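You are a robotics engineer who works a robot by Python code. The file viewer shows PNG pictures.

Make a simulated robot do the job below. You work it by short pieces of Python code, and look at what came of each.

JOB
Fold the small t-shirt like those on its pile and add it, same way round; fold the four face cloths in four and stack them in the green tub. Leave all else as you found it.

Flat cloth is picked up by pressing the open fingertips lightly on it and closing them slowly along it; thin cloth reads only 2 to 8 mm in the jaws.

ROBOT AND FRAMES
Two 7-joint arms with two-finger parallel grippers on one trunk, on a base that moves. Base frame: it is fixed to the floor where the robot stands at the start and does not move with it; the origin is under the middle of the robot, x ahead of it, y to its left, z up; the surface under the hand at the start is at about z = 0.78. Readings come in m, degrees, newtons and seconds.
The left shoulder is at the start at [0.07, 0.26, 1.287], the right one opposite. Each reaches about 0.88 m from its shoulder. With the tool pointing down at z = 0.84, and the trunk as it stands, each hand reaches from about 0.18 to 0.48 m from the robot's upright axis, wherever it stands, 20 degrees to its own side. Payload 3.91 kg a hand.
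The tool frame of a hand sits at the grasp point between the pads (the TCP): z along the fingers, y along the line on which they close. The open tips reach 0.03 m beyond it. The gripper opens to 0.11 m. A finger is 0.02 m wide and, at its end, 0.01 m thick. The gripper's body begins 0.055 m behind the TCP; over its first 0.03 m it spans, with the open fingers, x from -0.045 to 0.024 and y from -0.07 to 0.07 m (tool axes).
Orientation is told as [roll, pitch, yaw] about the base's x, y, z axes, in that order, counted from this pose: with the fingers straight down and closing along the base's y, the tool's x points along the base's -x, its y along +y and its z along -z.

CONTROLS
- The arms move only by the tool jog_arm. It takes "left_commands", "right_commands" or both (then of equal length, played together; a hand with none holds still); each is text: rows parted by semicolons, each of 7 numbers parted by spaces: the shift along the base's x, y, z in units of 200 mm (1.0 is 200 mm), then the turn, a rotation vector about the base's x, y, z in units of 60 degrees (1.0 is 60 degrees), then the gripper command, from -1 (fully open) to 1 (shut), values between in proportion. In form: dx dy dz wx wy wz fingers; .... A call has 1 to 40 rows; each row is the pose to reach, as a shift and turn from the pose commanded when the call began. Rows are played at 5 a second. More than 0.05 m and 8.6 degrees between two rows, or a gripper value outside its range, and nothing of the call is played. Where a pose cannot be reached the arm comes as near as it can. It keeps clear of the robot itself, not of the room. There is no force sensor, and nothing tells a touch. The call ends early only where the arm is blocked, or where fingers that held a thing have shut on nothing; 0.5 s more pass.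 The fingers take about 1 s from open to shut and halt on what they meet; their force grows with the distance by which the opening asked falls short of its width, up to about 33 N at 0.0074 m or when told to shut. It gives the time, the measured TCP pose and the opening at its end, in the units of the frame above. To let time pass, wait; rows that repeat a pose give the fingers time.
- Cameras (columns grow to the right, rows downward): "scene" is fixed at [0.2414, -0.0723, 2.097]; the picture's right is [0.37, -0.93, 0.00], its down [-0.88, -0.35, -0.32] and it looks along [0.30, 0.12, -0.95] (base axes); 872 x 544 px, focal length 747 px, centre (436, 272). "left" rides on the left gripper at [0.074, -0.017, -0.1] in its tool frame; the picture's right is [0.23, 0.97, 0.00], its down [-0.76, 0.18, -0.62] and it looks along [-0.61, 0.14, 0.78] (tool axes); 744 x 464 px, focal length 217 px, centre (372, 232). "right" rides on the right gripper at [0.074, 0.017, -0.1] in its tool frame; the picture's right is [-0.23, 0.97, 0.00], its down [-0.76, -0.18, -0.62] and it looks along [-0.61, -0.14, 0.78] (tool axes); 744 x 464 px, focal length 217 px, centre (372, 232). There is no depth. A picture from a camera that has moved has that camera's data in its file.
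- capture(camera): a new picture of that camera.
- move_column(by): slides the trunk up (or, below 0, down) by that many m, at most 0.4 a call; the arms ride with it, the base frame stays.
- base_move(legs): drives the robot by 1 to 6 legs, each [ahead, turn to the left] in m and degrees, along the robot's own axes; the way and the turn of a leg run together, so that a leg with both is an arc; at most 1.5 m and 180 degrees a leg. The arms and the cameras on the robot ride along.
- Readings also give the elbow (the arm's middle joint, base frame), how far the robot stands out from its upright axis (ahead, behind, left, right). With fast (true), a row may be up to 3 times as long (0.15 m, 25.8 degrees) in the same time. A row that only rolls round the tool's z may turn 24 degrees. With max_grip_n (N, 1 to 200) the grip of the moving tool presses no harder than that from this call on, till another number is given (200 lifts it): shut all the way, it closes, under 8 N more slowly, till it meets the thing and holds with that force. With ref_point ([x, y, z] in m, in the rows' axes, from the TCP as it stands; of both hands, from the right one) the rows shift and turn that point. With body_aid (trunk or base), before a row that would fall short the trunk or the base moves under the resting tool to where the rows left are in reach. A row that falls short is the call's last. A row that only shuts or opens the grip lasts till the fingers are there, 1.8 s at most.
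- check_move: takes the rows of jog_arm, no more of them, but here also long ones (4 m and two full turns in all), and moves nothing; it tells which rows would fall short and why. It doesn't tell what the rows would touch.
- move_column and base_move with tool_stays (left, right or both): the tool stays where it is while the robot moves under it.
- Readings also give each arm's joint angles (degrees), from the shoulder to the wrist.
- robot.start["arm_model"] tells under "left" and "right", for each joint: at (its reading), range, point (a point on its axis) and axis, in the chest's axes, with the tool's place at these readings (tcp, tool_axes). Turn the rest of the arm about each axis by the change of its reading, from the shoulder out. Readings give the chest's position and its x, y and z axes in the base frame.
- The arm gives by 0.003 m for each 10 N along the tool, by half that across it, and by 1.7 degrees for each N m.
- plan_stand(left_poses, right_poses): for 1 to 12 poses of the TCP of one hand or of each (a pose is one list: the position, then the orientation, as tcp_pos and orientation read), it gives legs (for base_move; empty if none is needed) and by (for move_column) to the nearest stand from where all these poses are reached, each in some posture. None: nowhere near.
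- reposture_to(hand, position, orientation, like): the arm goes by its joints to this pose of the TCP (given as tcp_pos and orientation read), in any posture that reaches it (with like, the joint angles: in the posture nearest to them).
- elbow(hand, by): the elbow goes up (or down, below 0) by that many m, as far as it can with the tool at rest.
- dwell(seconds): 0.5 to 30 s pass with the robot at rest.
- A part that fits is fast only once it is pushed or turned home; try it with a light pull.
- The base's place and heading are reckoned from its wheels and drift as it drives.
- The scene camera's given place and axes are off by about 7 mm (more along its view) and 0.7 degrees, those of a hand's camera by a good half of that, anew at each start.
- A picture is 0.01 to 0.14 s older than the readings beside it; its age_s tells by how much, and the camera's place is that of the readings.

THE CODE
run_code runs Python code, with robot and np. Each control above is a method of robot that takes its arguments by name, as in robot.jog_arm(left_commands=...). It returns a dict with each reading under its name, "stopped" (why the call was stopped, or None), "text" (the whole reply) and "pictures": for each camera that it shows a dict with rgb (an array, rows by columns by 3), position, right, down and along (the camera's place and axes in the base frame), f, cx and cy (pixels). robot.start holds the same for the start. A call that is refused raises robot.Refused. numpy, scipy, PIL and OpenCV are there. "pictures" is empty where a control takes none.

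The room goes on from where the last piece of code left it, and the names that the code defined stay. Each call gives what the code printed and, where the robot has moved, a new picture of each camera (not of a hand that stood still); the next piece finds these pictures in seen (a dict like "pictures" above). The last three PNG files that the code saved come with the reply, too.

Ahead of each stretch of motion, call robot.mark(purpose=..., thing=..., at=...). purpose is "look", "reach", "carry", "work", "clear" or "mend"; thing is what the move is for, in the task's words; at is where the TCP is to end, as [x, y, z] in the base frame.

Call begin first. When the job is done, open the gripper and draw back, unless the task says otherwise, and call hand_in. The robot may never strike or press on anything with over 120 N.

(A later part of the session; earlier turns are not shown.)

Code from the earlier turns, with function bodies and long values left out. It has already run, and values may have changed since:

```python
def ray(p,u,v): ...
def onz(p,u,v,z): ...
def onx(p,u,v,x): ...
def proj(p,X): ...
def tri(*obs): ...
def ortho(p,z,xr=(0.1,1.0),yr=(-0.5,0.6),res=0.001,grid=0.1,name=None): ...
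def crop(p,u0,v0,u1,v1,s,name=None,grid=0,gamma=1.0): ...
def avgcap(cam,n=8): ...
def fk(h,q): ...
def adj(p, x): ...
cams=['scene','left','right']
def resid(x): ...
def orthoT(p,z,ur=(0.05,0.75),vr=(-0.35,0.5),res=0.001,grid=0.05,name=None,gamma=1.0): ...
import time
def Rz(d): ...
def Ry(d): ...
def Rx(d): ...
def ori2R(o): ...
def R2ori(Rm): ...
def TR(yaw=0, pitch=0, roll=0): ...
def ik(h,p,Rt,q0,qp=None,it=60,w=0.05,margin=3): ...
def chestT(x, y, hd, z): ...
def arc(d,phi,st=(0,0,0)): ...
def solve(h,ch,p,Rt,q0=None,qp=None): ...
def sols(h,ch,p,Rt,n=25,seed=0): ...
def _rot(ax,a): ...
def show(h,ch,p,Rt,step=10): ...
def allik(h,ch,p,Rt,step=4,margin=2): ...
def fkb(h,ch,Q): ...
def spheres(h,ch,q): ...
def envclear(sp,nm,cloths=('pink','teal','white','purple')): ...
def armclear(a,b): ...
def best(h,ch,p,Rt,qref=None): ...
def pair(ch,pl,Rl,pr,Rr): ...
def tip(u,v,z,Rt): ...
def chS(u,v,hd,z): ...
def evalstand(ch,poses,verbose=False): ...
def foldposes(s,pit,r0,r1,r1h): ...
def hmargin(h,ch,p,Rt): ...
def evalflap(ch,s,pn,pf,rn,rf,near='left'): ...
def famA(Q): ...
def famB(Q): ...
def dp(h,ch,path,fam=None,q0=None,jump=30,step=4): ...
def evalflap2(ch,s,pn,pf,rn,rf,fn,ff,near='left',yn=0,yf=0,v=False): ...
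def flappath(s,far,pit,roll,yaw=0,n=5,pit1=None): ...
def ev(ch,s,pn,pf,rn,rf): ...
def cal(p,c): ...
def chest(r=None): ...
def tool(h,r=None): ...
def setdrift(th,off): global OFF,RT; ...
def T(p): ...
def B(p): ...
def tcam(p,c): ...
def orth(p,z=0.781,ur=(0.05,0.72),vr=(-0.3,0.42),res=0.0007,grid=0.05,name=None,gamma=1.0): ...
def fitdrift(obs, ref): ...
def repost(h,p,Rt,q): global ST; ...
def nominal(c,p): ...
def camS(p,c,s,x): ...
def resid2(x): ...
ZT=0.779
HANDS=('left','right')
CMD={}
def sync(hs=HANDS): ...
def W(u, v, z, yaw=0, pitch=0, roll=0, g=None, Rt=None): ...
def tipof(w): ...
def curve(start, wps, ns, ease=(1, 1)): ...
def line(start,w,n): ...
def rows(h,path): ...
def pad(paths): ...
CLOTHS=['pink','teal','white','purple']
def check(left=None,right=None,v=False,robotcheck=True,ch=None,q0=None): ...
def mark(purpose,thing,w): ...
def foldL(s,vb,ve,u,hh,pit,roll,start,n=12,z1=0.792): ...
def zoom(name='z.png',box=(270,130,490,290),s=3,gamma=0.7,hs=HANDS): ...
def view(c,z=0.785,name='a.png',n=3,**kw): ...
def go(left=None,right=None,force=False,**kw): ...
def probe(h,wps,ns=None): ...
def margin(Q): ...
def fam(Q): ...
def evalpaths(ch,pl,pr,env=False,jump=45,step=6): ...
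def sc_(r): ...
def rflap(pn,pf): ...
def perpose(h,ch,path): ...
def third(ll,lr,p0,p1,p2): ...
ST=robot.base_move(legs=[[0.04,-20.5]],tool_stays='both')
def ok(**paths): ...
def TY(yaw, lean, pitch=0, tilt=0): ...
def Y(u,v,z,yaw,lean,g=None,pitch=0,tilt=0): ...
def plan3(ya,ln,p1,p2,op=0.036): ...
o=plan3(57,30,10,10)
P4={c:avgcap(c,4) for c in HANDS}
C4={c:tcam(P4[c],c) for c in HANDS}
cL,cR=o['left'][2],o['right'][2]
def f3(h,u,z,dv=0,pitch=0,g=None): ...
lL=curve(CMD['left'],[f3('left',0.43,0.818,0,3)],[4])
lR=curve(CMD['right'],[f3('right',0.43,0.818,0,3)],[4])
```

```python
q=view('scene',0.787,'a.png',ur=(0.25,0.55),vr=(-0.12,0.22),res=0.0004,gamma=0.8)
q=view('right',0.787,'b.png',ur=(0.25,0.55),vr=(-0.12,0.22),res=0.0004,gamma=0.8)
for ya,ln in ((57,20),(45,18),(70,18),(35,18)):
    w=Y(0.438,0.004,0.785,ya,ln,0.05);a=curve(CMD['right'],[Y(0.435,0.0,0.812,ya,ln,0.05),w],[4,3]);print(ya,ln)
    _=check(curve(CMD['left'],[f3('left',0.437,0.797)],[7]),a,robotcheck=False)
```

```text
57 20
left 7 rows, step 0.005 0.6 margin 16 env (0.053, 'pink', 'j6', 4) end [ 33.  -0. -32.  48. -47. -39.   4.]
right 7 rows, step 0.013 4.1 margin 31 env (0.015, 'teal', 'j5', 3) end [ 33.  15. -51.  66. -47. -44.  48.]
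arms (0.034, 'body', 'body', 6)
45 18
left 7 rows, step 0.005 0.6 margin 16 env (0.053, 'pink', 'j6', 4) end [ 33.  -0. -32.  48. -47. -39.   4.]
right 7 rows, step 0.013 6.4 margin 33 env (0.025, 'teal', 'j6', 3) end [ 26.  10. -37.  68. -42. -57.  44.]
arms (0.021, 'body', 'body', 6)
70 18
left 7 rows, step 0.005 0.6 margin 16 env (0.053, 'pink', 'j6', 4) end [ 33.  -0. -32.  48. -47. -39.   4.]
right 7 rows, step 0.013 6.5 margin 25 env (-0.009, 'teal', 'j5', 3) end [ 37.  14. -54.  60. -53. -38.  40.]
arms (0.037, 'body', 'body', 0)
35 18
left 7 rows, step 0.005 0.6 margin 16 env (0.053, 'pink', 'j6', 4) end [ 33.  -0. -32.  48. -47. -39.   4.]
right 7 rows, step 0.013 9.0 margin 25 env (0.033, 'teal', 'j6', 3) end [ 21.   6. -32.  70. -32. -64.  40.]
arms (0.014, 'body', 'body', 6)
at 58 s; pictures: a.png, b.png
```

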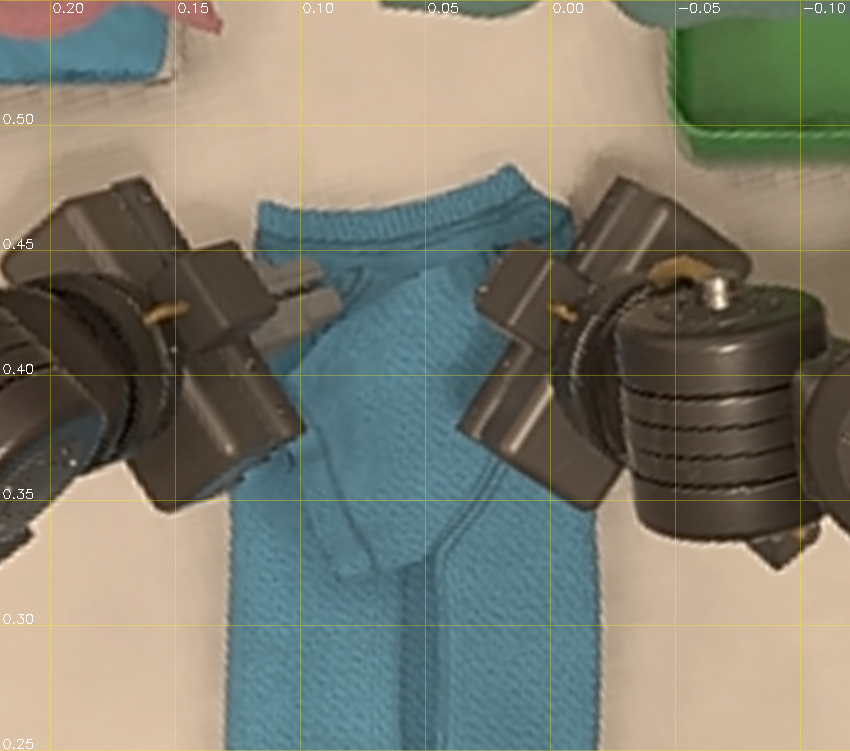

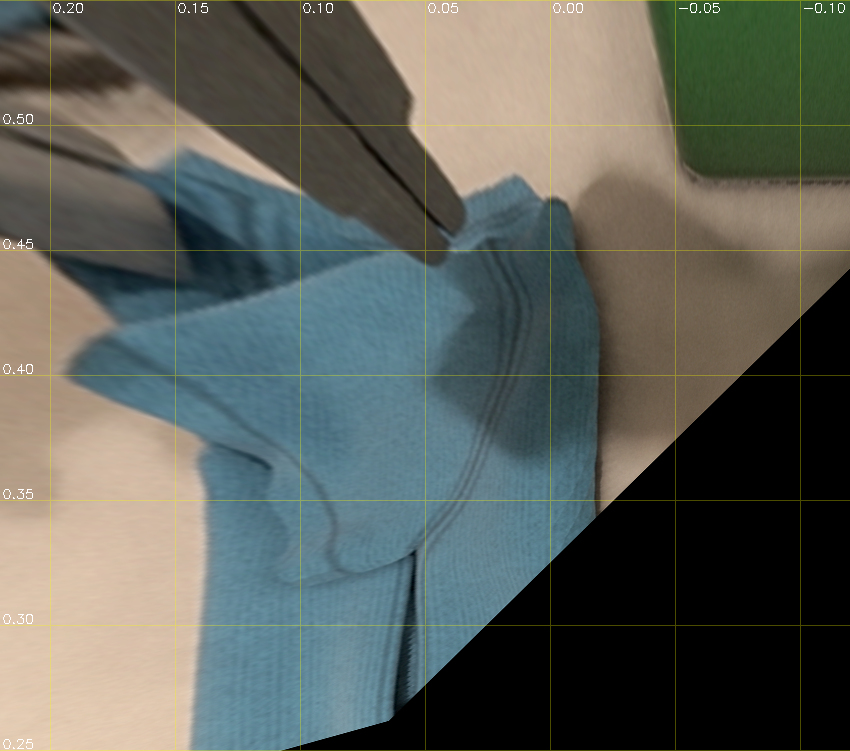

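```python
YR,LR=63,20
a=curve(CMD['right'],[Y(0.434,0.013,0.806,YR,LR,0.05,tilt=2.5),Y(0.436,0.013,0.7845,YR,LR,0.05,tilt=2.5)],[4,3])
c=line(a[-1],Y(0.423,0.019,0.7845,YR,LR,0.0,tilt=1),7)
l=curve(CMD['left'],[f3('left',0.437,0.797)],[5])
_=check(l,a+c,robotcheck=False)
mark('mend','small t-shirt',c[-1])
r=go(l,a);r=go(None,c+[c[-1]]);zoom()
```

```text
left 14 rows, step 0.007 0.9 margin 16 env (0.053, 'pink', 'j6', 3) end [ 32.  -1. -30.  48. -46. -40.   2.]
right 14 rows, step 0.009 4.9 margin 31 env (-0.006, 'teal', 'j5', 3) end [ 44.  17. -75.  66. -45. -30.  62.]
arms (0.025, 'body', 'body', 13)
left tip [0.4365 0.0916 0.7973] err mm [-0.5  0.2  0.3] deg [ 0.1 -0.  -0.1] gap 0.003 [27.1, -6.7, -12.6, 49.8, -41.5, -51.9, -16.8]
right tip [0.4362 0.0135 0.7874] err mm [0.2 0.4 2.8] deg [ 0.3  0.1 -0.2] gap 0.0498 [34.5, 13.2, -48.8, 61.2, -51.5, -39.4, 42.1]
t 60.0 chest z 1.3999
right tip [0.424  0.0197 0.7877] err mm [1.  0.6 3.2] deg [ 0.2 -0.1 -0. ] gap 0.0062 [32.7, 13.4, -49.7, 65.4, -49.9, -42.6, 43.6]
t 61.9 chest z 1.3998
at 62 s; pictures: scene, right, left, z.png
```

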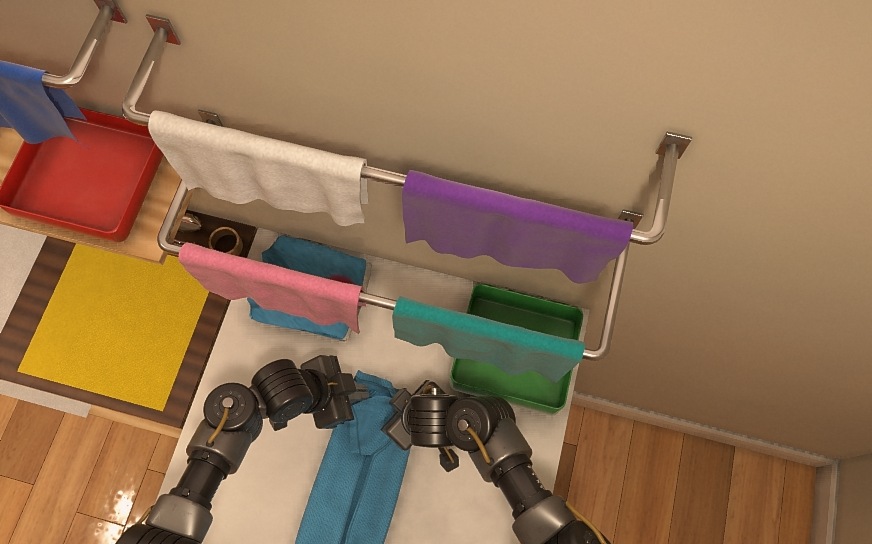

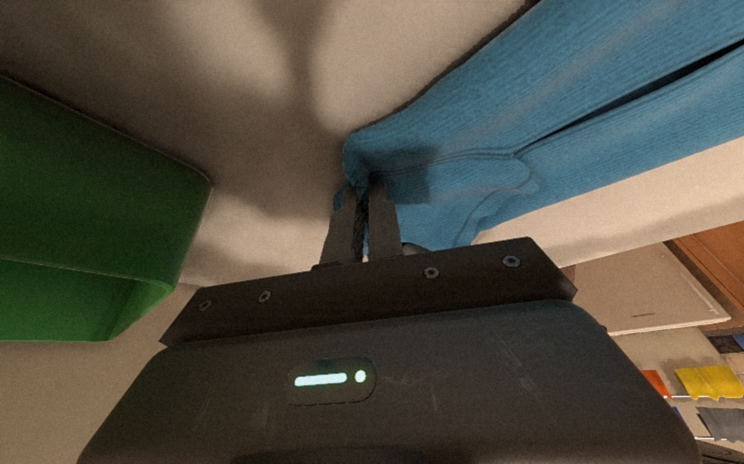

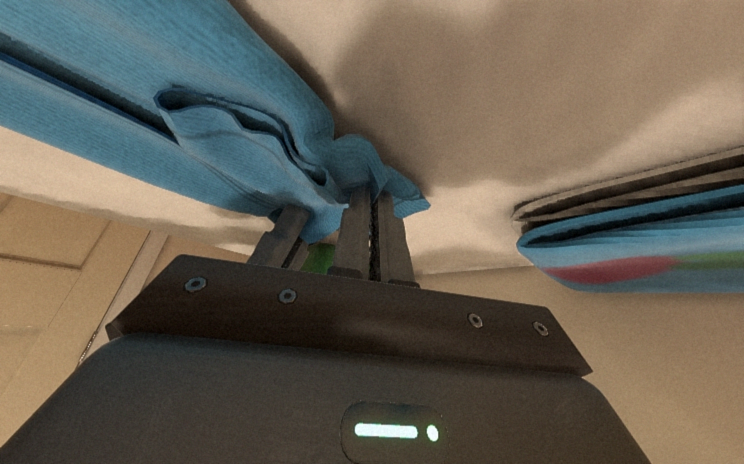

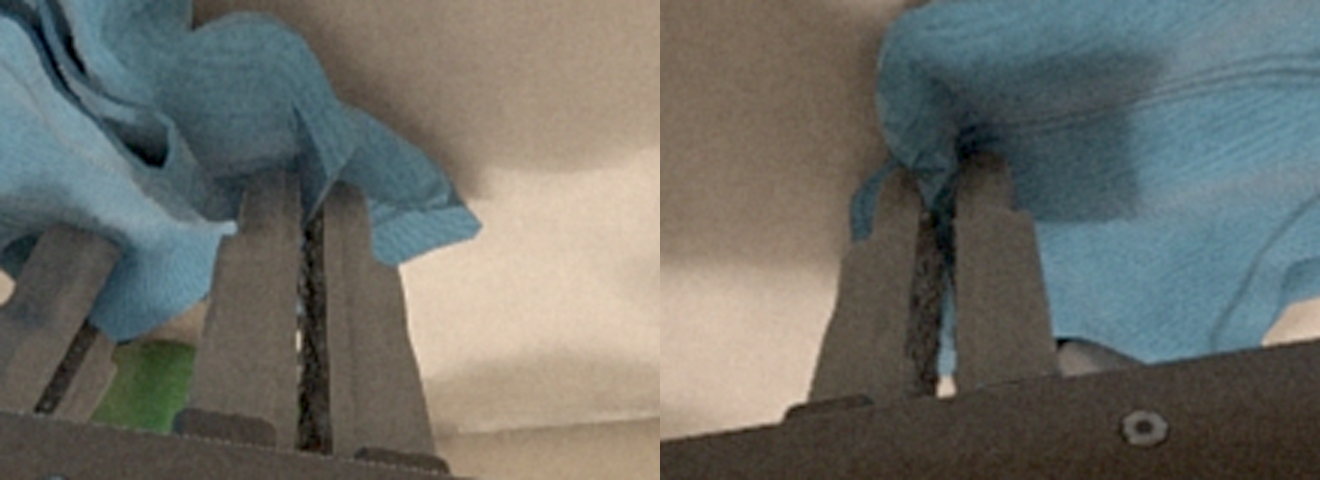

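```python
fL=curve(CMD['left'],[f3('left',0.412,0.838,0.003,6),f3('left',0.30,0.872,0.007,10),f3('left',0.20,0.85,0.009,10),f3('left',0.152,0.812,0.01,10)],[4,4,4,4])
fR=curve(CMD['right'],[Y(0.40,0.016,0.828,60,25,pitch=6),Y(0.30,0.016,0.86,57,30,pitch=10),Y(0.21,0.018,0.845,57,30,pitch=10),Y(0.168,0.019,0.812,57,30,pitch=10)],[4,4,4,4])
_=check(fL,fR,robotcheck=False)
mark('work','small t-shirt',fR[-1])
r=go(fL,fR);zoom()
q=view('scene',0.795,'a.png',ur=(0.1,0.45),vr=(-0.12,0.22),res=0.0004,gamma=0.8)
```

```text
left 16 rows, step 0.035 2.0 margin 15 env (0.054, 'pink', 'j6', 0) end [ -3.  31. -56. 111. -14. -45.   6.]
right 16 rows, step 0.032 3.5 margin 31 env (0.036, 'teal', 'fore', 0) end [-21.  10. -49. 108.  26. -48. -26.]
arms (0.026, 'body', 'body', 0)
left tip [0.1519 0.1009 0.8124] err mm [-0.  -0.4  0.4] deg [-0.1  0.1 -0. ] gap 0.003 [-25.0, -1.0, -5.5, 109.4, -44.9, -52.5, -24.4]
right tip [0.1681 0.0194 0.8124] err mm [0.1 0.3 0.3] deg [ 0.  -0.1  0.1] gap 0.0062 [9.1, 22.5, -93.7, 106.8, 47.1, -56.2, 2.3]
t 65.6 chest z 1.4002
at 66 s; pictures: scene, right, left, z.png, a.png
```

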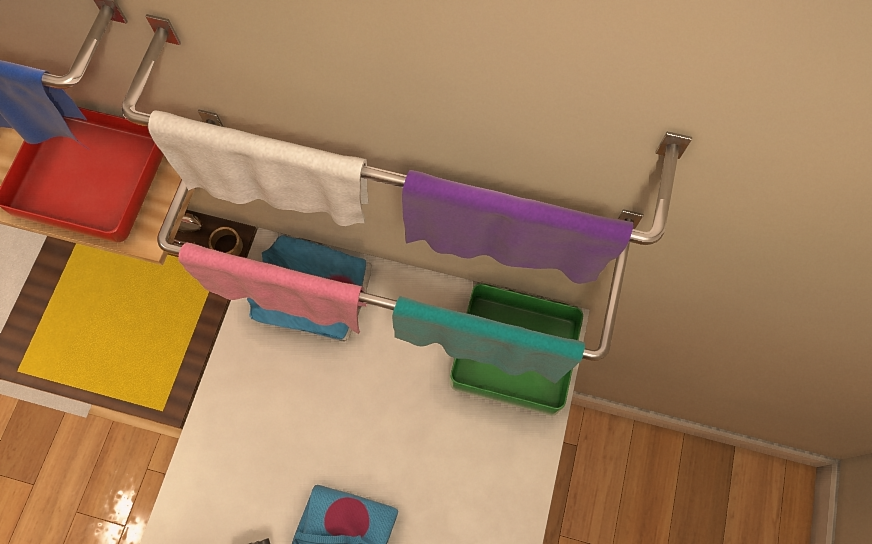

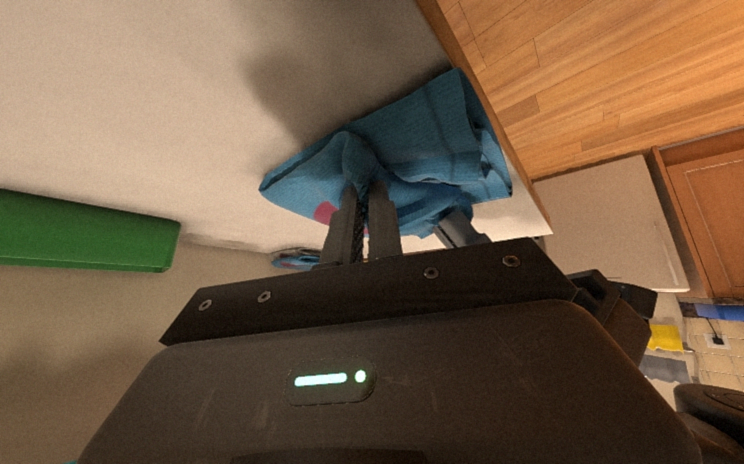

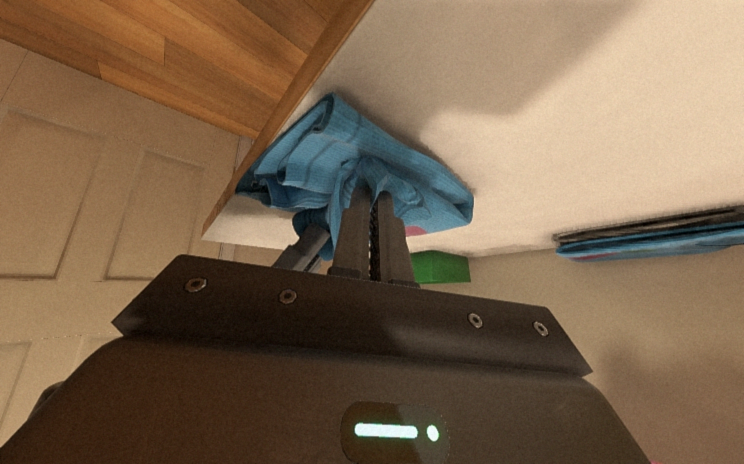

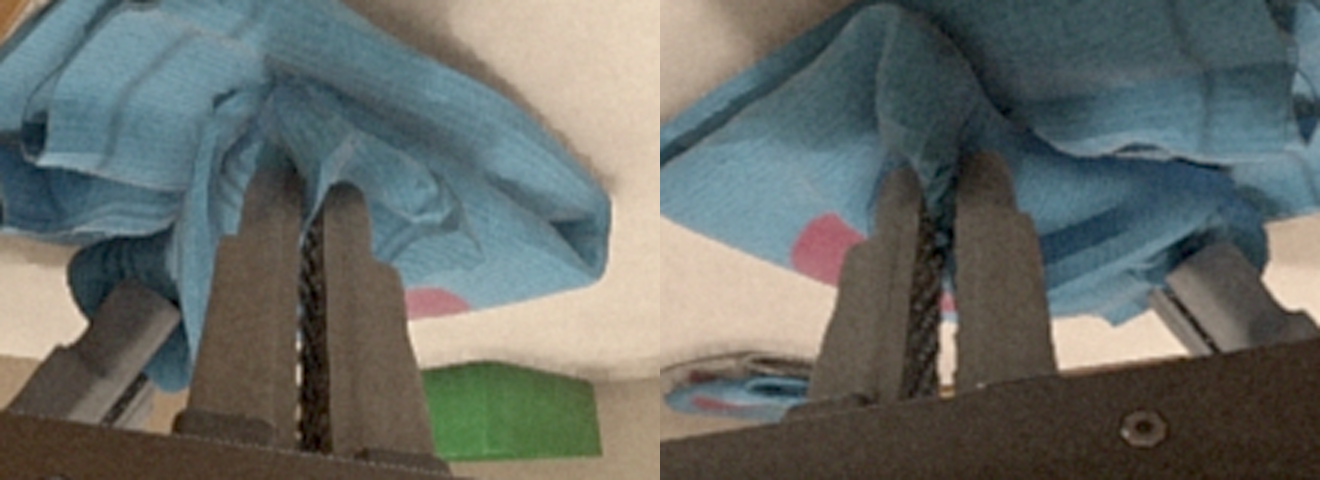

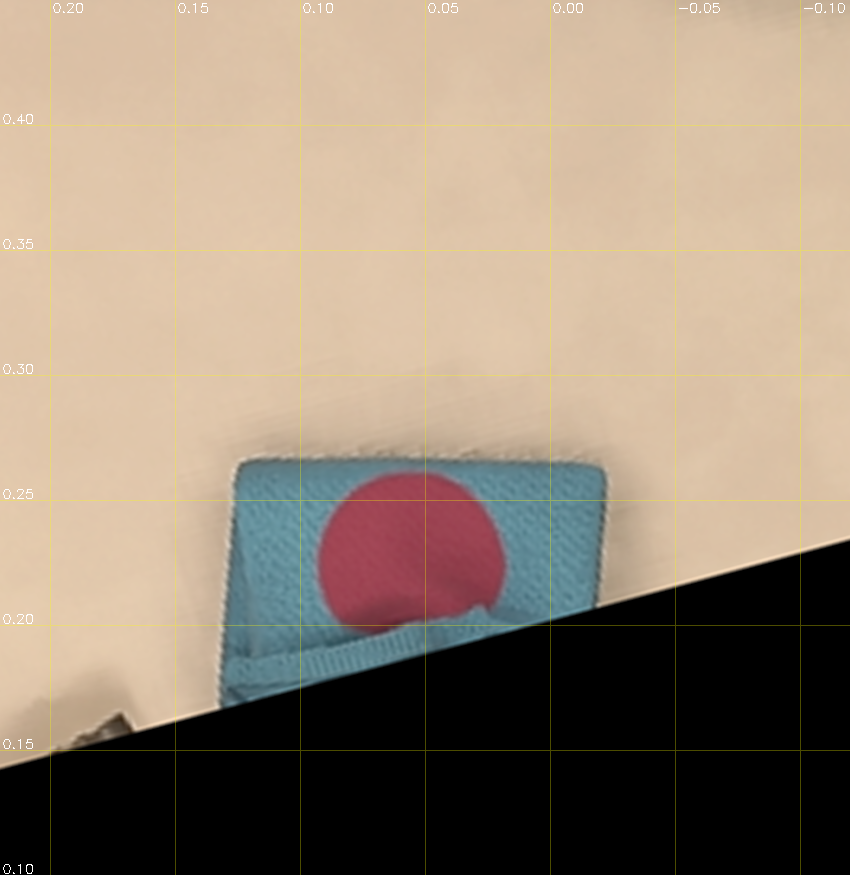

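```python
oL=curve(CMD['left'],[f3('left',0.138,0.816,0.012,10,0.045),f3('left',0.125,0.835,0.03,8),Y(0.14,0.19,0.88,-57,30,0.06,pitch=3)],[3,2,5])
oR=curve(CMD['right'],[Y(0.152,0.018,0.816,57,30,0.045,pitch=10),Y(0.14,0.003,0.838,58,30,pitch=8),Y(0.21,-0.02,0.875,75,25,0.06,pitch=3)],[3,2,5])
_=check(oL,oR,robotcheck=False)
mark('clear','small t-shirt',oR[-1])
r=go(oL,oR)
P5={c:avgcap(c,4) for c in cams};C5={c:tcam(P5[c],c) for c in cams}
_=orth(C5['left'],0.797,ur=(0.02,0.33),vr=(-0.08,0.2),res=0.0004,name='a.png',gamma=0.7)
_=orth(C5['right'],0.797,ur=(0.02,0.33),vr=(-0.08,0.2),res=0.0004,name='b.png',gamma=0.7)
```

```text
left 10 rows, step 0.022 1.3 margin 17 env (0.084, 'table', 'cam', 0) end [ -1.  41. -38. 125. -54. -44.  40.]
right no path at row 9
left tip [0.1396 0.1898 0.8798] err mm [-0.5 -0.4 -0.1] deg [ 0.3 -0.1  0.2] gap 0.0595 [-10.1, 25.7, -13.9, 124.0, -76.5, -46.9, 36.9]
right tip [ 0.2096 -0.0208  0.875 ] err mm [-0.4 -0.9  0. ] deg [0.1 0.  0.1] gap 0.0598 [28.0, 32.3, -75.0, 120.7, -51.7, -58.8, 72.3]
t 68.2 chest z 1.3993
at 68 s; pictures: scene, right, left, a.png, b.png
```

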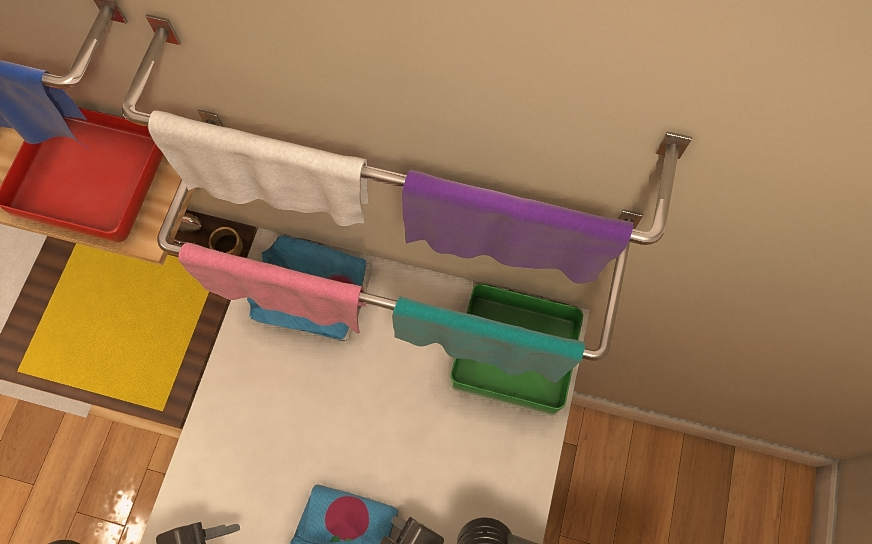

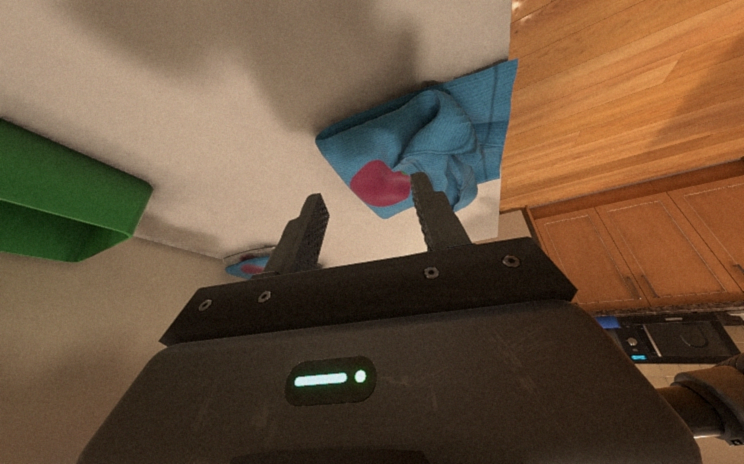

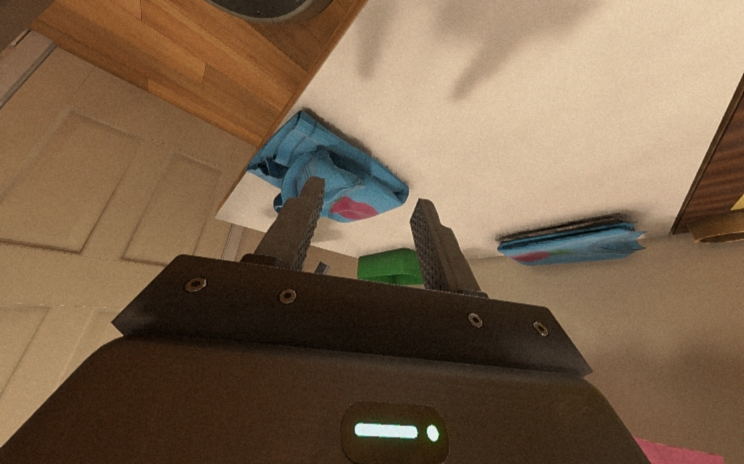

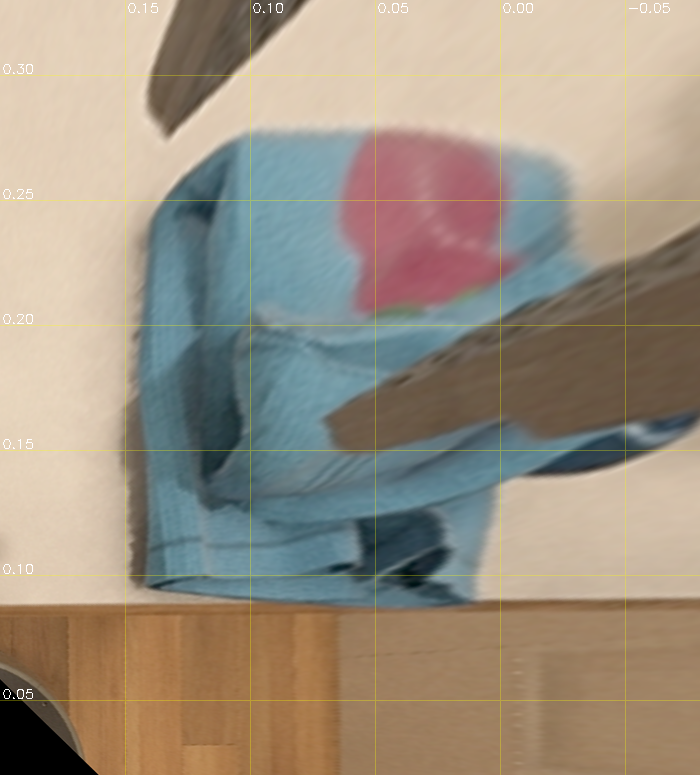

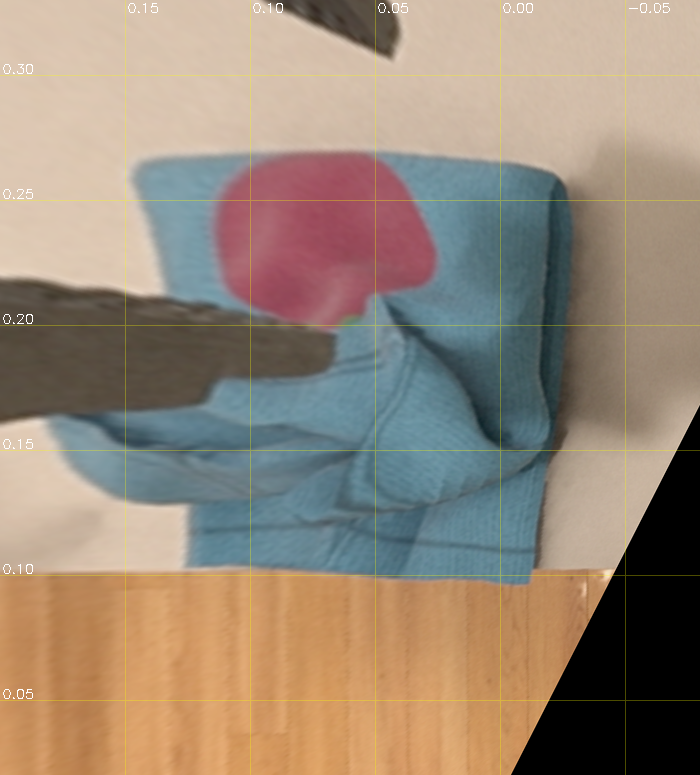

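```python
print(ST['clock'],{h:(tipof(CMD[h]).round(4),CMD[h][2]) for h in HANDS})
crop(P5['left'],230,95,430,245,6,'a.png',grid=20,gamma=0.6)
crop(P5['right'],300,45,530,235,5,'b.png',grid=20,gamma=0.6)
crop(P5['left'],480,190,680,290,6,'c.png',grid=20,gamma=0.7)
def onu(q,a,b,u):
    o,d=ray(q,a,b);return o+d*(u-o[0])/d[0]
def onv(q,a,b,v):
    o,d=ray(q,a,b);return o+d*(v-o[1])/d[1]
for uv in ((495,250),(560,246),(650,232),(740,222),(740,145),(740,186)): print(uv,onu(C4['left'],*uv,0.513))
for uv in ((560,294),(650,299),(740,299)): print(uv,onu(C4['left'],*uv,0.60),onu(C4['left'],*uv,0.65))
```

```text
68.2 {'left': (array([0.14, 0.19, 0.88]), 0.06), 'right': (array([ 0.21 , -0.02 ,  0.875]), 0.06)}
(495, 250) [0.513  0.1533 0.8138]
(560, 246) [0.513  0.1843 0.8163]
(650, 232) [0.513  0.2144 0.8149]
(740, 222) [0.513  0.2349 0.8154]
(740, 145) [0.513  0.2437 0.7846]
(740, 186) [0.513  0.2389 0.8016]
(560, 294) [0.6    0.1705 0.827 ] [0.65   0.1649 0.8192]
(650, 299) [0.6    0.215  0.8303] [0.65   0.2191 0.8232]
(740, 299) [0.6    0.2463 0.8299] [0.65   0.2572 0.8227]
at 68 s; pictures: a.png, b.png, c.png
```

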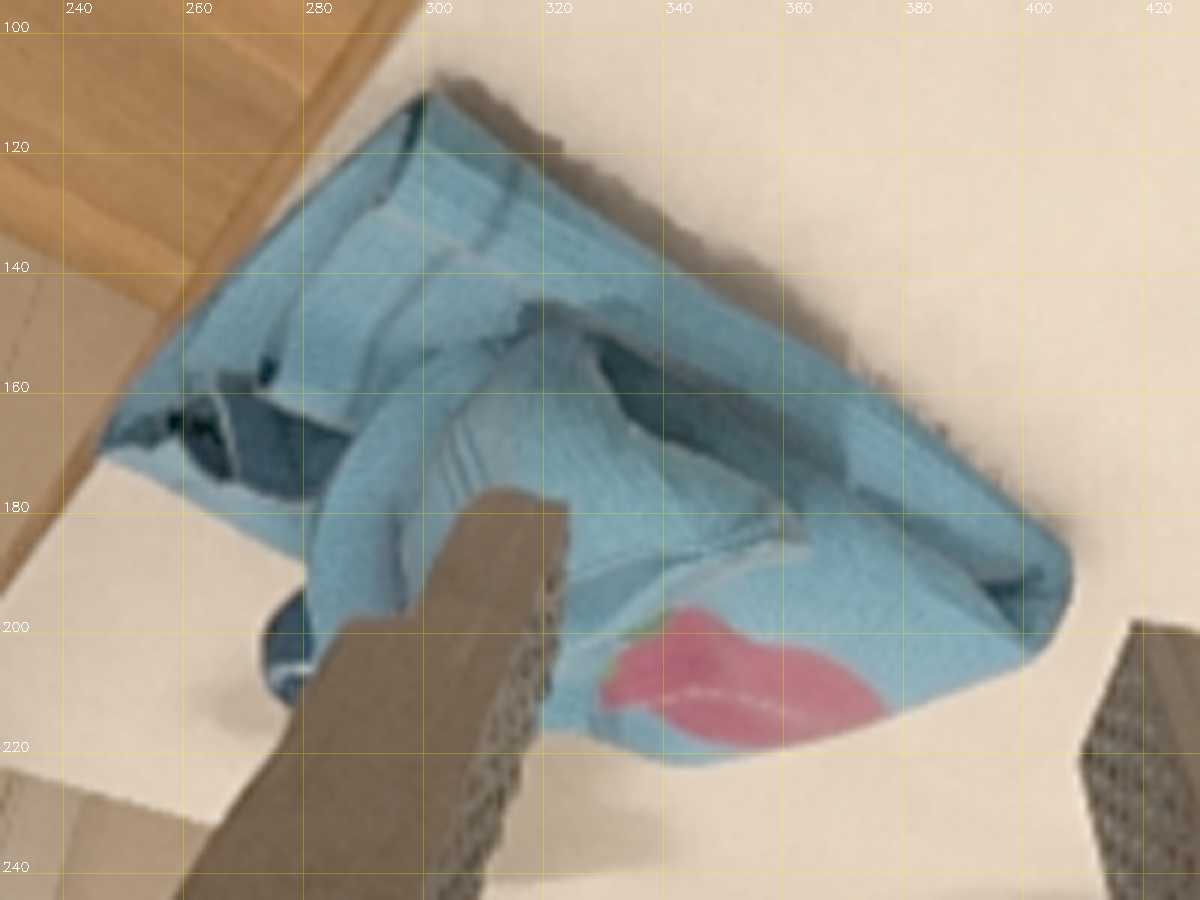

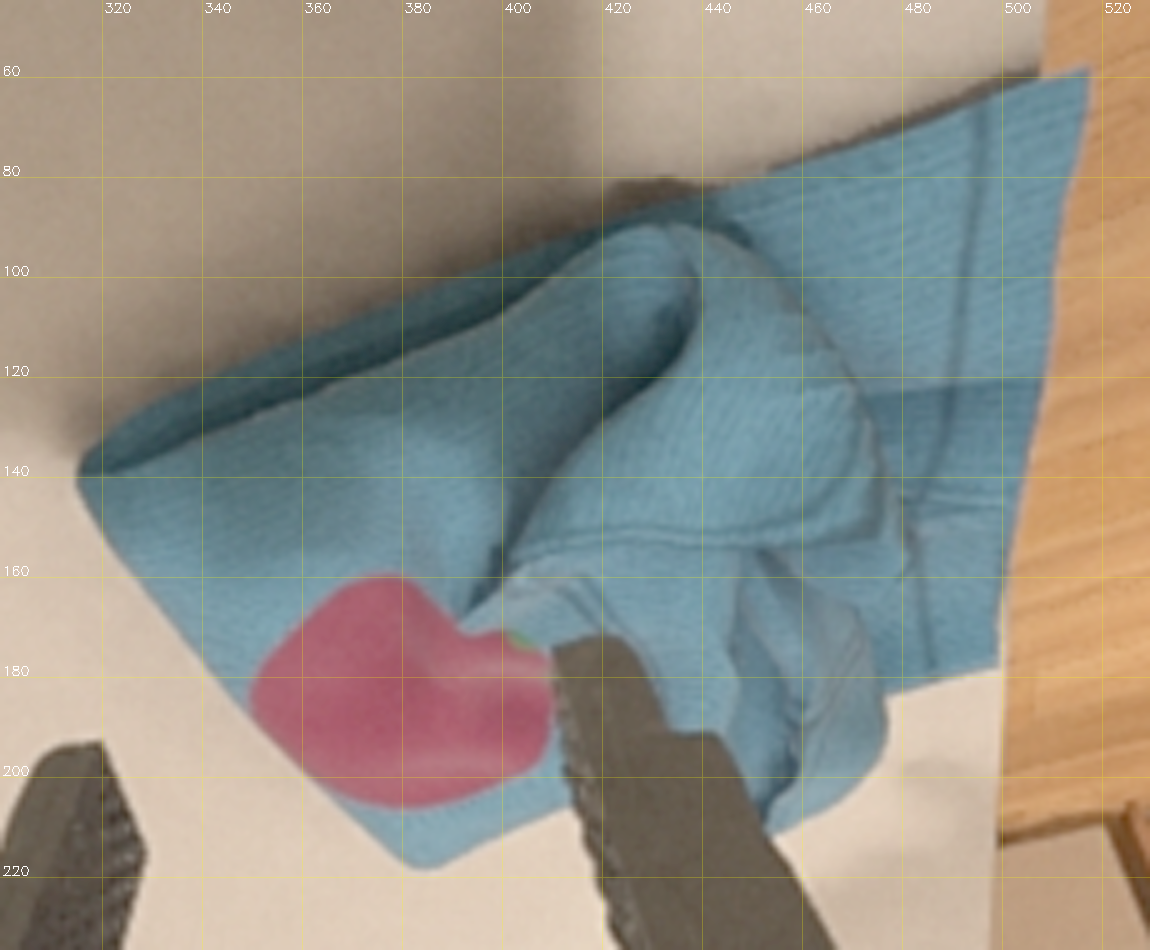

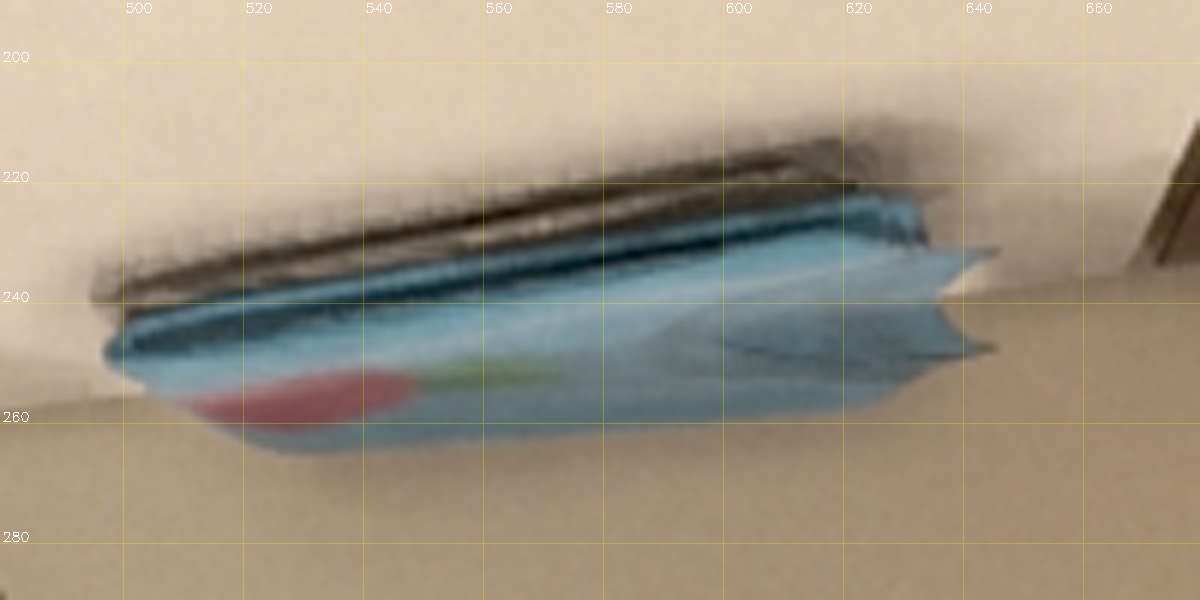

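```python
def Z(u,v,z,yaw,lean,roll,g=None,tilt=0): return W(u,v,z,g=g,Rt=Rx(roll)@TY(yaw,lean,0,tilt))
def drape(lean,r0,r1,n=(3,3,3,3,3)):
    ws=[Z(0.40,0.30,0.975,0,lean,r0,0),Z(0.593,0.34,0.975,0,lean,r0),Z(0.593,0.285,0.93,0,lean,r0*0.95),Z(0.593,0.235,0.875,0,lean,(r0+r1)/2),Z(0.593,0.195,0.83,0,lean,r1),Z(0.56,0.13,0.87,0,lean+10,r1+10)]
    return ws[:1]+curve(ws[0],ws[1:],n,(0,0))
def famAll(Q): return (np.abs(Q[:,2])<125)&(Q[:,0]<85)&(np.abs(Q[:,6])<160)&(Q[:,5]<60)
def dpenv(h,ch,path,fam=famAll,q0=None,jump=35,step=6,cloths=None,want=0.03):
    # like dp, but postures near the room cost too
    Qs=[];bk=[];Cs=[]
    cl=CLOTHS if cloths is None else cloths
    for i,w in enumerate(path):
        Q=allik(h,ch,w[0],w[1],step=step,margin=0)
        if i==0 and len(Q): Q=Q[fam(Q)]
        if len(Q): Q=Q[margin(Q)>0]
        if not len(Q):return None,-i-1,-1
        k=fkb(h,ch,Q);pts=np.stack([k['E'],(k['E']+k['W5'])/2,(k['E']+3*k['W5'])/4,k['W5'],k['W6'],(k['S']+3*k['E'])/4],1);rr=np.array([.06,.047,.047,.055,.055,.06])
        bxs=[([0.092,-0.268,0.5],[0.69,0.378,ZT]),([0.483,-0.255,1.179],[0.499,0.36,1.195]),([0.49,-0.268,0.78],[0.68,-0.05,0.835])]+[dict(pink=([0.47,0.076,1.047],[0.512,0.325,1.2]),teal=([0.47,-0.22,1.05],[0.512,0.03,1.2]),white=([0.55,0.076,1.25],[0.59,0.325,1.4]),purple=([0.55,-0.22,1.245],[0.59,0.03,1.4]))[c] for c in cl]
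        d=np.min([(np.linalg.norm(np.maximum(np.maximum(np.array(lo)-pts,pts-np.array(hi)),0),axis=2)-rr).min(1) for lo,hi in bxs],0)
        c=np.maximum(0,20-margin(Q))**2*0.3+(np.maximum(0,want-d)*500)**2
        if i==0: cost=c if q0 is None else c+((Q-q0)**2).sum(1)*0.05
        else:
            D=Q[:,None]-Qs[-1][None];M=(D**2).sum(2)*0.02+1e6*(np.abs(D).max(2)>jump)+cost[None]
            bk.append(M.argmin(1));cost=c+M.min(1)
            if cost.min()>1e6:return None,-i-1,-1
        Qs.append(Q);Cs.append(d)
    j=cost.argmin();out=[Qs[-1][j]];dd=[Cs[-1][j]]
    for i in range(len(bk)-1,-1,-1): j=bk[i][j];out.append(Qs[i][j]);dd.append(Cs[i][j])
    out=np.array(out[::-1]);return out,float(margin(out).min()),float(min(dd))
c_,R_=chest();cur=(c_[0],c_[1],np.degrees(np.arctan2(R_[1,0],R_[0,0])));print(cur)
rg=np.random.default_rng(2);t=time.time();res=[]
while time.time()-t<40:
    d,turn,z=rg.uniform(0.0,0.12),rg.uniform(-5,35),rg.uniform(1.12,1.41);lean,r0,r1=rg.choice([25,35,45]),rg.choice([60,75,85]),rg.choice([20,35,45])
    u,v,hd=arc(d,turn,cur);ch=chS(u,v,hd,z);p=drape(lean,r0,r1,(2,1,1,1,1))
    Q,m,e=dpenv('right',ch,p,jump=50)
    if Q is None:continue
    e2=min(envclear(*spheres('right',ch,q)) for q in Q)
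    res.append((min(m,e*600,e2[0]*600+10),m,e,e2,np.round((d,turn,z,lean,r0,r1),3)))
res.sort(key=lambda r:-r[0]);print(len(res))
for r_ in res[:14]:print(round(r_[1]),round(r_[2],3),r_[3],r_[4])
```

```text
(np.float64(-0.11358706619812643), np.float64(-0.02010684847588359), np.float64(12.696649531505479))
3477
23 0.012 (-0.014, 'pink', 'body') [ 0.051 20.327  1.401 45.    85.    45.   ]
24 0.012 (-0.014, 'pink', 'body') [ 0.013 12.193  1.249 45.    85.    45.   ]
26 0.012 (-0.014, 'pink', 'body') [ 0.013 29.809  1.239 45.    85.    45.   ]
13 0.012 (-0.014, 'pink', 'body') [ 0.104  4.805  1.386 45.    85.    35.   ]
8 0.012 (-0.014, 'pink', 'body') [ 0.045  5.404  1.127 45.    85.    45.   ]
2 0.012 (-0.014, 'pink', 'body') [ 0.099 24.855  1.248 45.    85.    20.   ]
18 0.012 (-0.014, 'pink', 'body') [ 0.021 28.353  1.268 45.    85.    20.   ]
14 0.012 (-0.014, 'pink', 'body') [ 0.01   5.013  1.298 45.    85.    45.   ]
19 0.012 (-0.014, 'pink', 'body') [ 0.054 16.992  1.323 45.    85.    35.   ]
8 0.012 (-0.014, 'pink', 'body') [ 0.05  13.255  1.18  45.    85.    35.   ]
21 0.012 (-0.014, 'pink', 'body') [ 0.056 14.489  1.24  45.    85.    20.   ]
15 0.012 (-0.014, 'pink', 'body') [ 0.047 11.544  1.198 45.    85.    45.   ]
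23 0.012 (-0.014, 'pink', 'body') [ 0.117 29.361  1.352 45.    85.    20.   ]
19 0.012 (-0.014, 'pink', 'body') [ 0.053  6.021  1.285 45.    85.    45.   ]
at 68 s; pictures: none, as the robot has not moved
```

```python
for lean in (22,30):
  for z in (1.40,1.32,1.25):
    for d,turn in ((0,0),(0,12),(0.05,5),(0.05,15),(0.09,5),(0.09,15)):
        u,v,hd=arc(d,turn,cur);ch=chS(u,v,hd,z);p=drape(lean,85,35,(3,2,2,2,2))
        Q,m,e=dpenv('right',ch,p,jump=40)
        if Q is None:print(lean,z,d,turn,'none',m);continue
        print(lean,z,d,turn,round(m),round(e,3),Q[3].round(0),fkb('right',ch,Q[3])['E'].round(2),Q[-3].round(0))
```

```text
22 1.4 0 0 none -3
22 1.4 0 12 none -4
22 1.4 0.05 5 none -4
22 1.4 0.05 15 1 -0.01 [ 37. -12.  28.  30. -46.  -6.  50.] [[ 0.3  -0.03  1.12]] [ 24.  -3.  -3.  58. -19. -43.  56.]
22 1.4 0.09 5 5 -0.016 [ 47.  -4. -92.  35.  24.  15. 152.] [[ 0.36 -0.08  1.15]] [ 26.  -6. -19.  55. -18. -40.  62.]
22 1.4 0.09 15 5 -0.008 [ 25.  -6.  -5.  55. -33.   2.  80.] [[ 0.3  -0.06  1.07]] [ 17.  -1.  -7.  69. -21. -45.  62.]
22 1.32 0 0 none -4
22 1.32 0 12 10 -0.005 [ 47. -12.  16.  28. -41.  -5.  62.] [[ 0.29 -0.04  1.09]] [ 36.  -1.  -9.  55. -26. -48.  68.]
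22 1.32 0.05 5 4 -0.008 [ 40. -12. -16.  42. -30.   1.  86.] [[ 0.3  -0.07  1.06]] [ 33.  -4. -20.  60. -27. -49.  74.]
22 1.32 0.05 15 21 -0.005 [ 31.   0. -18.  63. -26.  -4.  98.] [[ 0.31 -0.09  1.01]] [ 27.   7. -16.  74. -34. -51.  86.]
22 1.32 0.09 5 9 -0.005 [ 33.  -7. -29.  59. -23.  -2.  98.] [[ 0.32 -0.1   1.02]] [ 29.   1. -28.  71. -30. -51.  86.]
22 1.32 0.09 15 23 -0.005 [ 26.   4. -25.  75. -20.  -7. 104.] [[ 0.33 -0.11  0.99]] [ 22.  10. -19.  83. -35. -54.  92.]
22 1.25 0 0 2 -0.009 [ 65. -16. -98.  18.  16.  21. 170.] [[ 0.3  -0.06  1.1 ]] [ 48. -10. -20.  44. -30. -48.  74.]
22 1.25 0 12 21 -0.005 [ 44.  -1. -22.  54. -26.  -4. 104.] [[ 0.31 -0.09  1.  ]] [ 40.   5. -17.  65. -42. -53.  92.]
22 1.25 0.05 5 19 -0.005 [ 42.  -4. -35.  60. -21.  -5. 110.] [[ 0.33 -0.11  0.99]] [ 39.   1. -27.  69. -43. -54.  98.]
22 1.25 0.05 15 24 -0.005 [ 32.   1. -16.  75. -28. -15. 104.] [[ 0.32 -0.09  0.95]] [ 31.   9. -15.  82. -50. -58. 104.]
22 1.25 0.09 5 18 -0.005 [ 36.  -3. -35.  72. -20. -12. 110.] [[ 0.34 -0.12  0.96]] [ 34.   3. -28.  80. -46. -58. 104.]
22 1.25 0.09 15 19 -0.005 [ 28.   5. -24.  85. -22. -17. 110.] [[ 0.34 -0.11  0.93]] [ 26.  10. -15.  91. -55. -61. 110.]
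30 1.4 0 0 none -3
30 1.4 0 12 none -4
30 1.4 0.05 5 none -4
30 1.4 0.05 15 15 0.0 [ 44.   7. -82.  46.  28.   4. 146.] [[ 0.36 -0.09  1.13]] [ 23.   3. -21.  62.  -8. -36.  68.]
30 1.4 0.09 5 10 0.0 [ 46.  -5. -95.  38.  30.   4. 152.] [[ 0.36 -0.08  1.14]] [ 24.  -3. -32.  58.  -6. -35.  68.]
30 1.4 0.09 15 21 0.0 [ 37.  11. -74.  59.  25.  -0. 134.] [[ 0.38 -0.11  1.11]] [ 16.   4. -22.  72.  -6. -40.  68.]
30 1.32 0 0 none -4
30 1.32 0 12 14 -0.002 [ 40.  -7. -18.  45. -17.   2.  92.] [[ 0.27 -0.07  1.05]] [ 33.   2. -23.  61. -15. -44.  74.]
30 1.32 0.05 5 19 -0.001 [ 41.  -4. -51.  52.  -0.   2. 116.] [[ 0.31 -0.1   1.05]] [ 32.   0. -35.  65. -15. -45.  80.]
30 1.32 0.05 15 19 0.0 [ 30.   2. -30.  68.  -8.  -6. 104.] [[ 0.3 -0.1  1. ]] [ 25.  11. -29.  78. -16. -49.  86.]
30 1.32 0.09 5 21 0.0 [ 36.  -1. -54.  64.   3.  -5. 116.] [[ 0.34 -0.12  1.03]] [ 28.   5. -41.  75. -14. -49.  86.]
30 1.32 0.09 15 24 0.0 [ 24.   4. -32.  78.  -5. -10. 104.] [[ 0.32 -0.11  0.99]] [ 20.  12. -30.  87. -14. -53.  86.]
30 1.25 0 0 12 0.0 [ 62. -11. -83.  34.  11.   5. 152.] [[ 0.3  -0.09  1.08]] [ 44.  -7. -32.  53. -21. -46.  80.]
30 1.25 0 12 23 0.0 [ 42.   0. -33.  61. -11.  -8. 110.] [[ 0.3  -0.1   0.99]] [ 37.   8. -28.  72. -27. -53.  92.]
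30 1.25 0.05 5 21 0.0 [ 42.  -2. -47.  65.  -5. -11. 116.] [[ 0.32 -0.12  0.98]] [ 37.   5. -39.  76. -27. -54.  98.]
30 1.25 0.05 15 21 0.0 [ 32.   5. -32.  79.  -8. -17. 110.] [[ 0.32 -0.11  0.94]] [ 25.   7. -19.  88. -26. -62.  86.]
30 1.25 0.09 5 22 0.0 [ 38.   0. -50.  76.  -1. -16. 116.] [[ 0.35 -0.13  0.96]] [ 28.   2. -32.  86. -22. -61.  86.]
30 1.25 0.09 15 20 0.0 [ 25.   3. -27.  88. -10. -22. 104.] [[ 0.32 -0.1   0.92]] [ 18.   5. -16.  97. -23. -66.  80.]
at 68 s; pictures: none, as the robot has not moved
```

```python
LN=25
a=curve(CMD['right'],[Z(0.248,0.05,0.825,90,LN,0,0.053,tilt=7),Z(0.2475,0.058,0.786,90,LN,0,0.053,tilt=7)],[6,4])
c=line(a[-1],Z(0.2255,0.058,0.787,90,LN,0,0.0,tilt=7),7)
_=check(None,a+c,robotcheck=False)
mark('reach','small t-shirt',a[-1])
r=go(None,a);zoom()
```

```text
right 17 rows, step 0.023 4.9 margin 23 env (0.069, 'table', 'body', 9) end [  58.   13. -121.   90.  -24.  -20.   74.]
arms (0.139, 'finger', 'body', 16)
right tip [0.2476 0.058  0.7876] err mm [ 0.1 -0.1  1.5] deg [0.2 0.2 0. ] gap 0.0529 [34.7, 18.2, -76.2, 83.9, -50.7, -29.4, 47.6]
t 70.6 chest z 1.3995
at 71 s; pictures: scene, right, z.png
```

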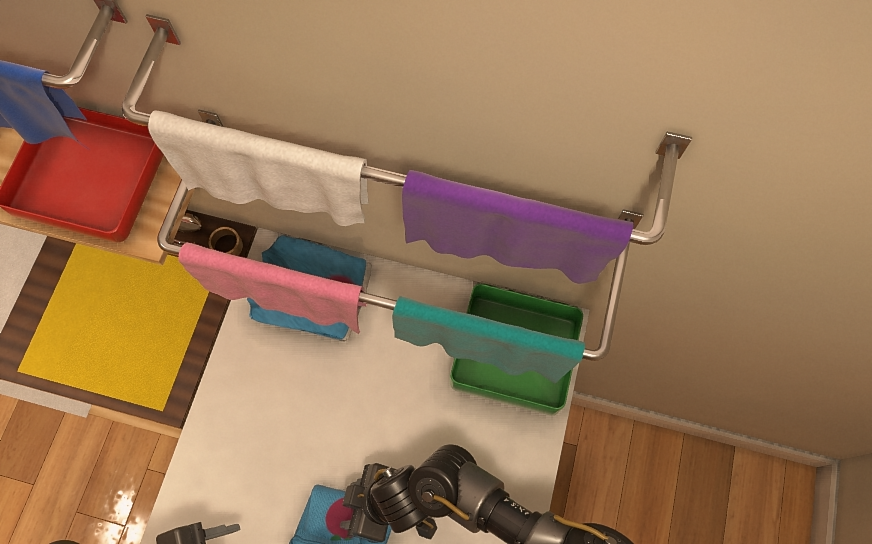

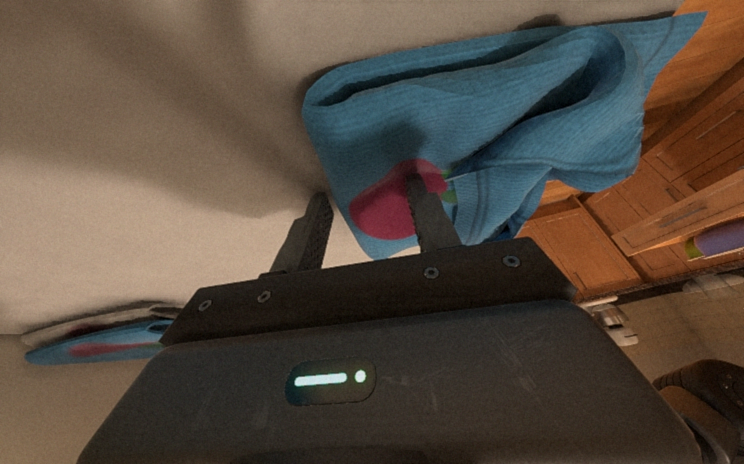

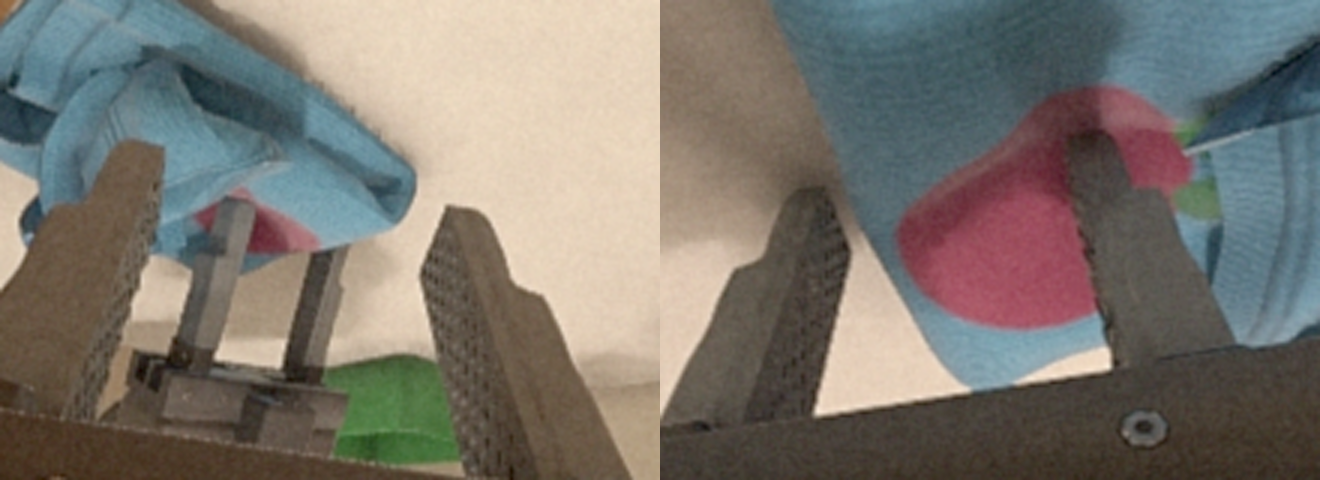

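```python
c=line(CMD['right'],Z(0.2255,0.058,0.7855,90,LN,0,0.0,tilt=7),7)
mark('reach','small t-shirt',c[-1])
r=go(None,c+[c[-1]]);zoom()
```

```text
right tip [0.2271 0.0591 0.7884] err mm [1.7 0.9 2.8] deg [0.3 0.1 0.2] gap 0.0088 [33.1, 18.5, -76.7, 87.0, -50.0, -32.1, 48.6]
t 72.3 chest z 1.3994
at 72 s; pictures: scene, right, z.png
```

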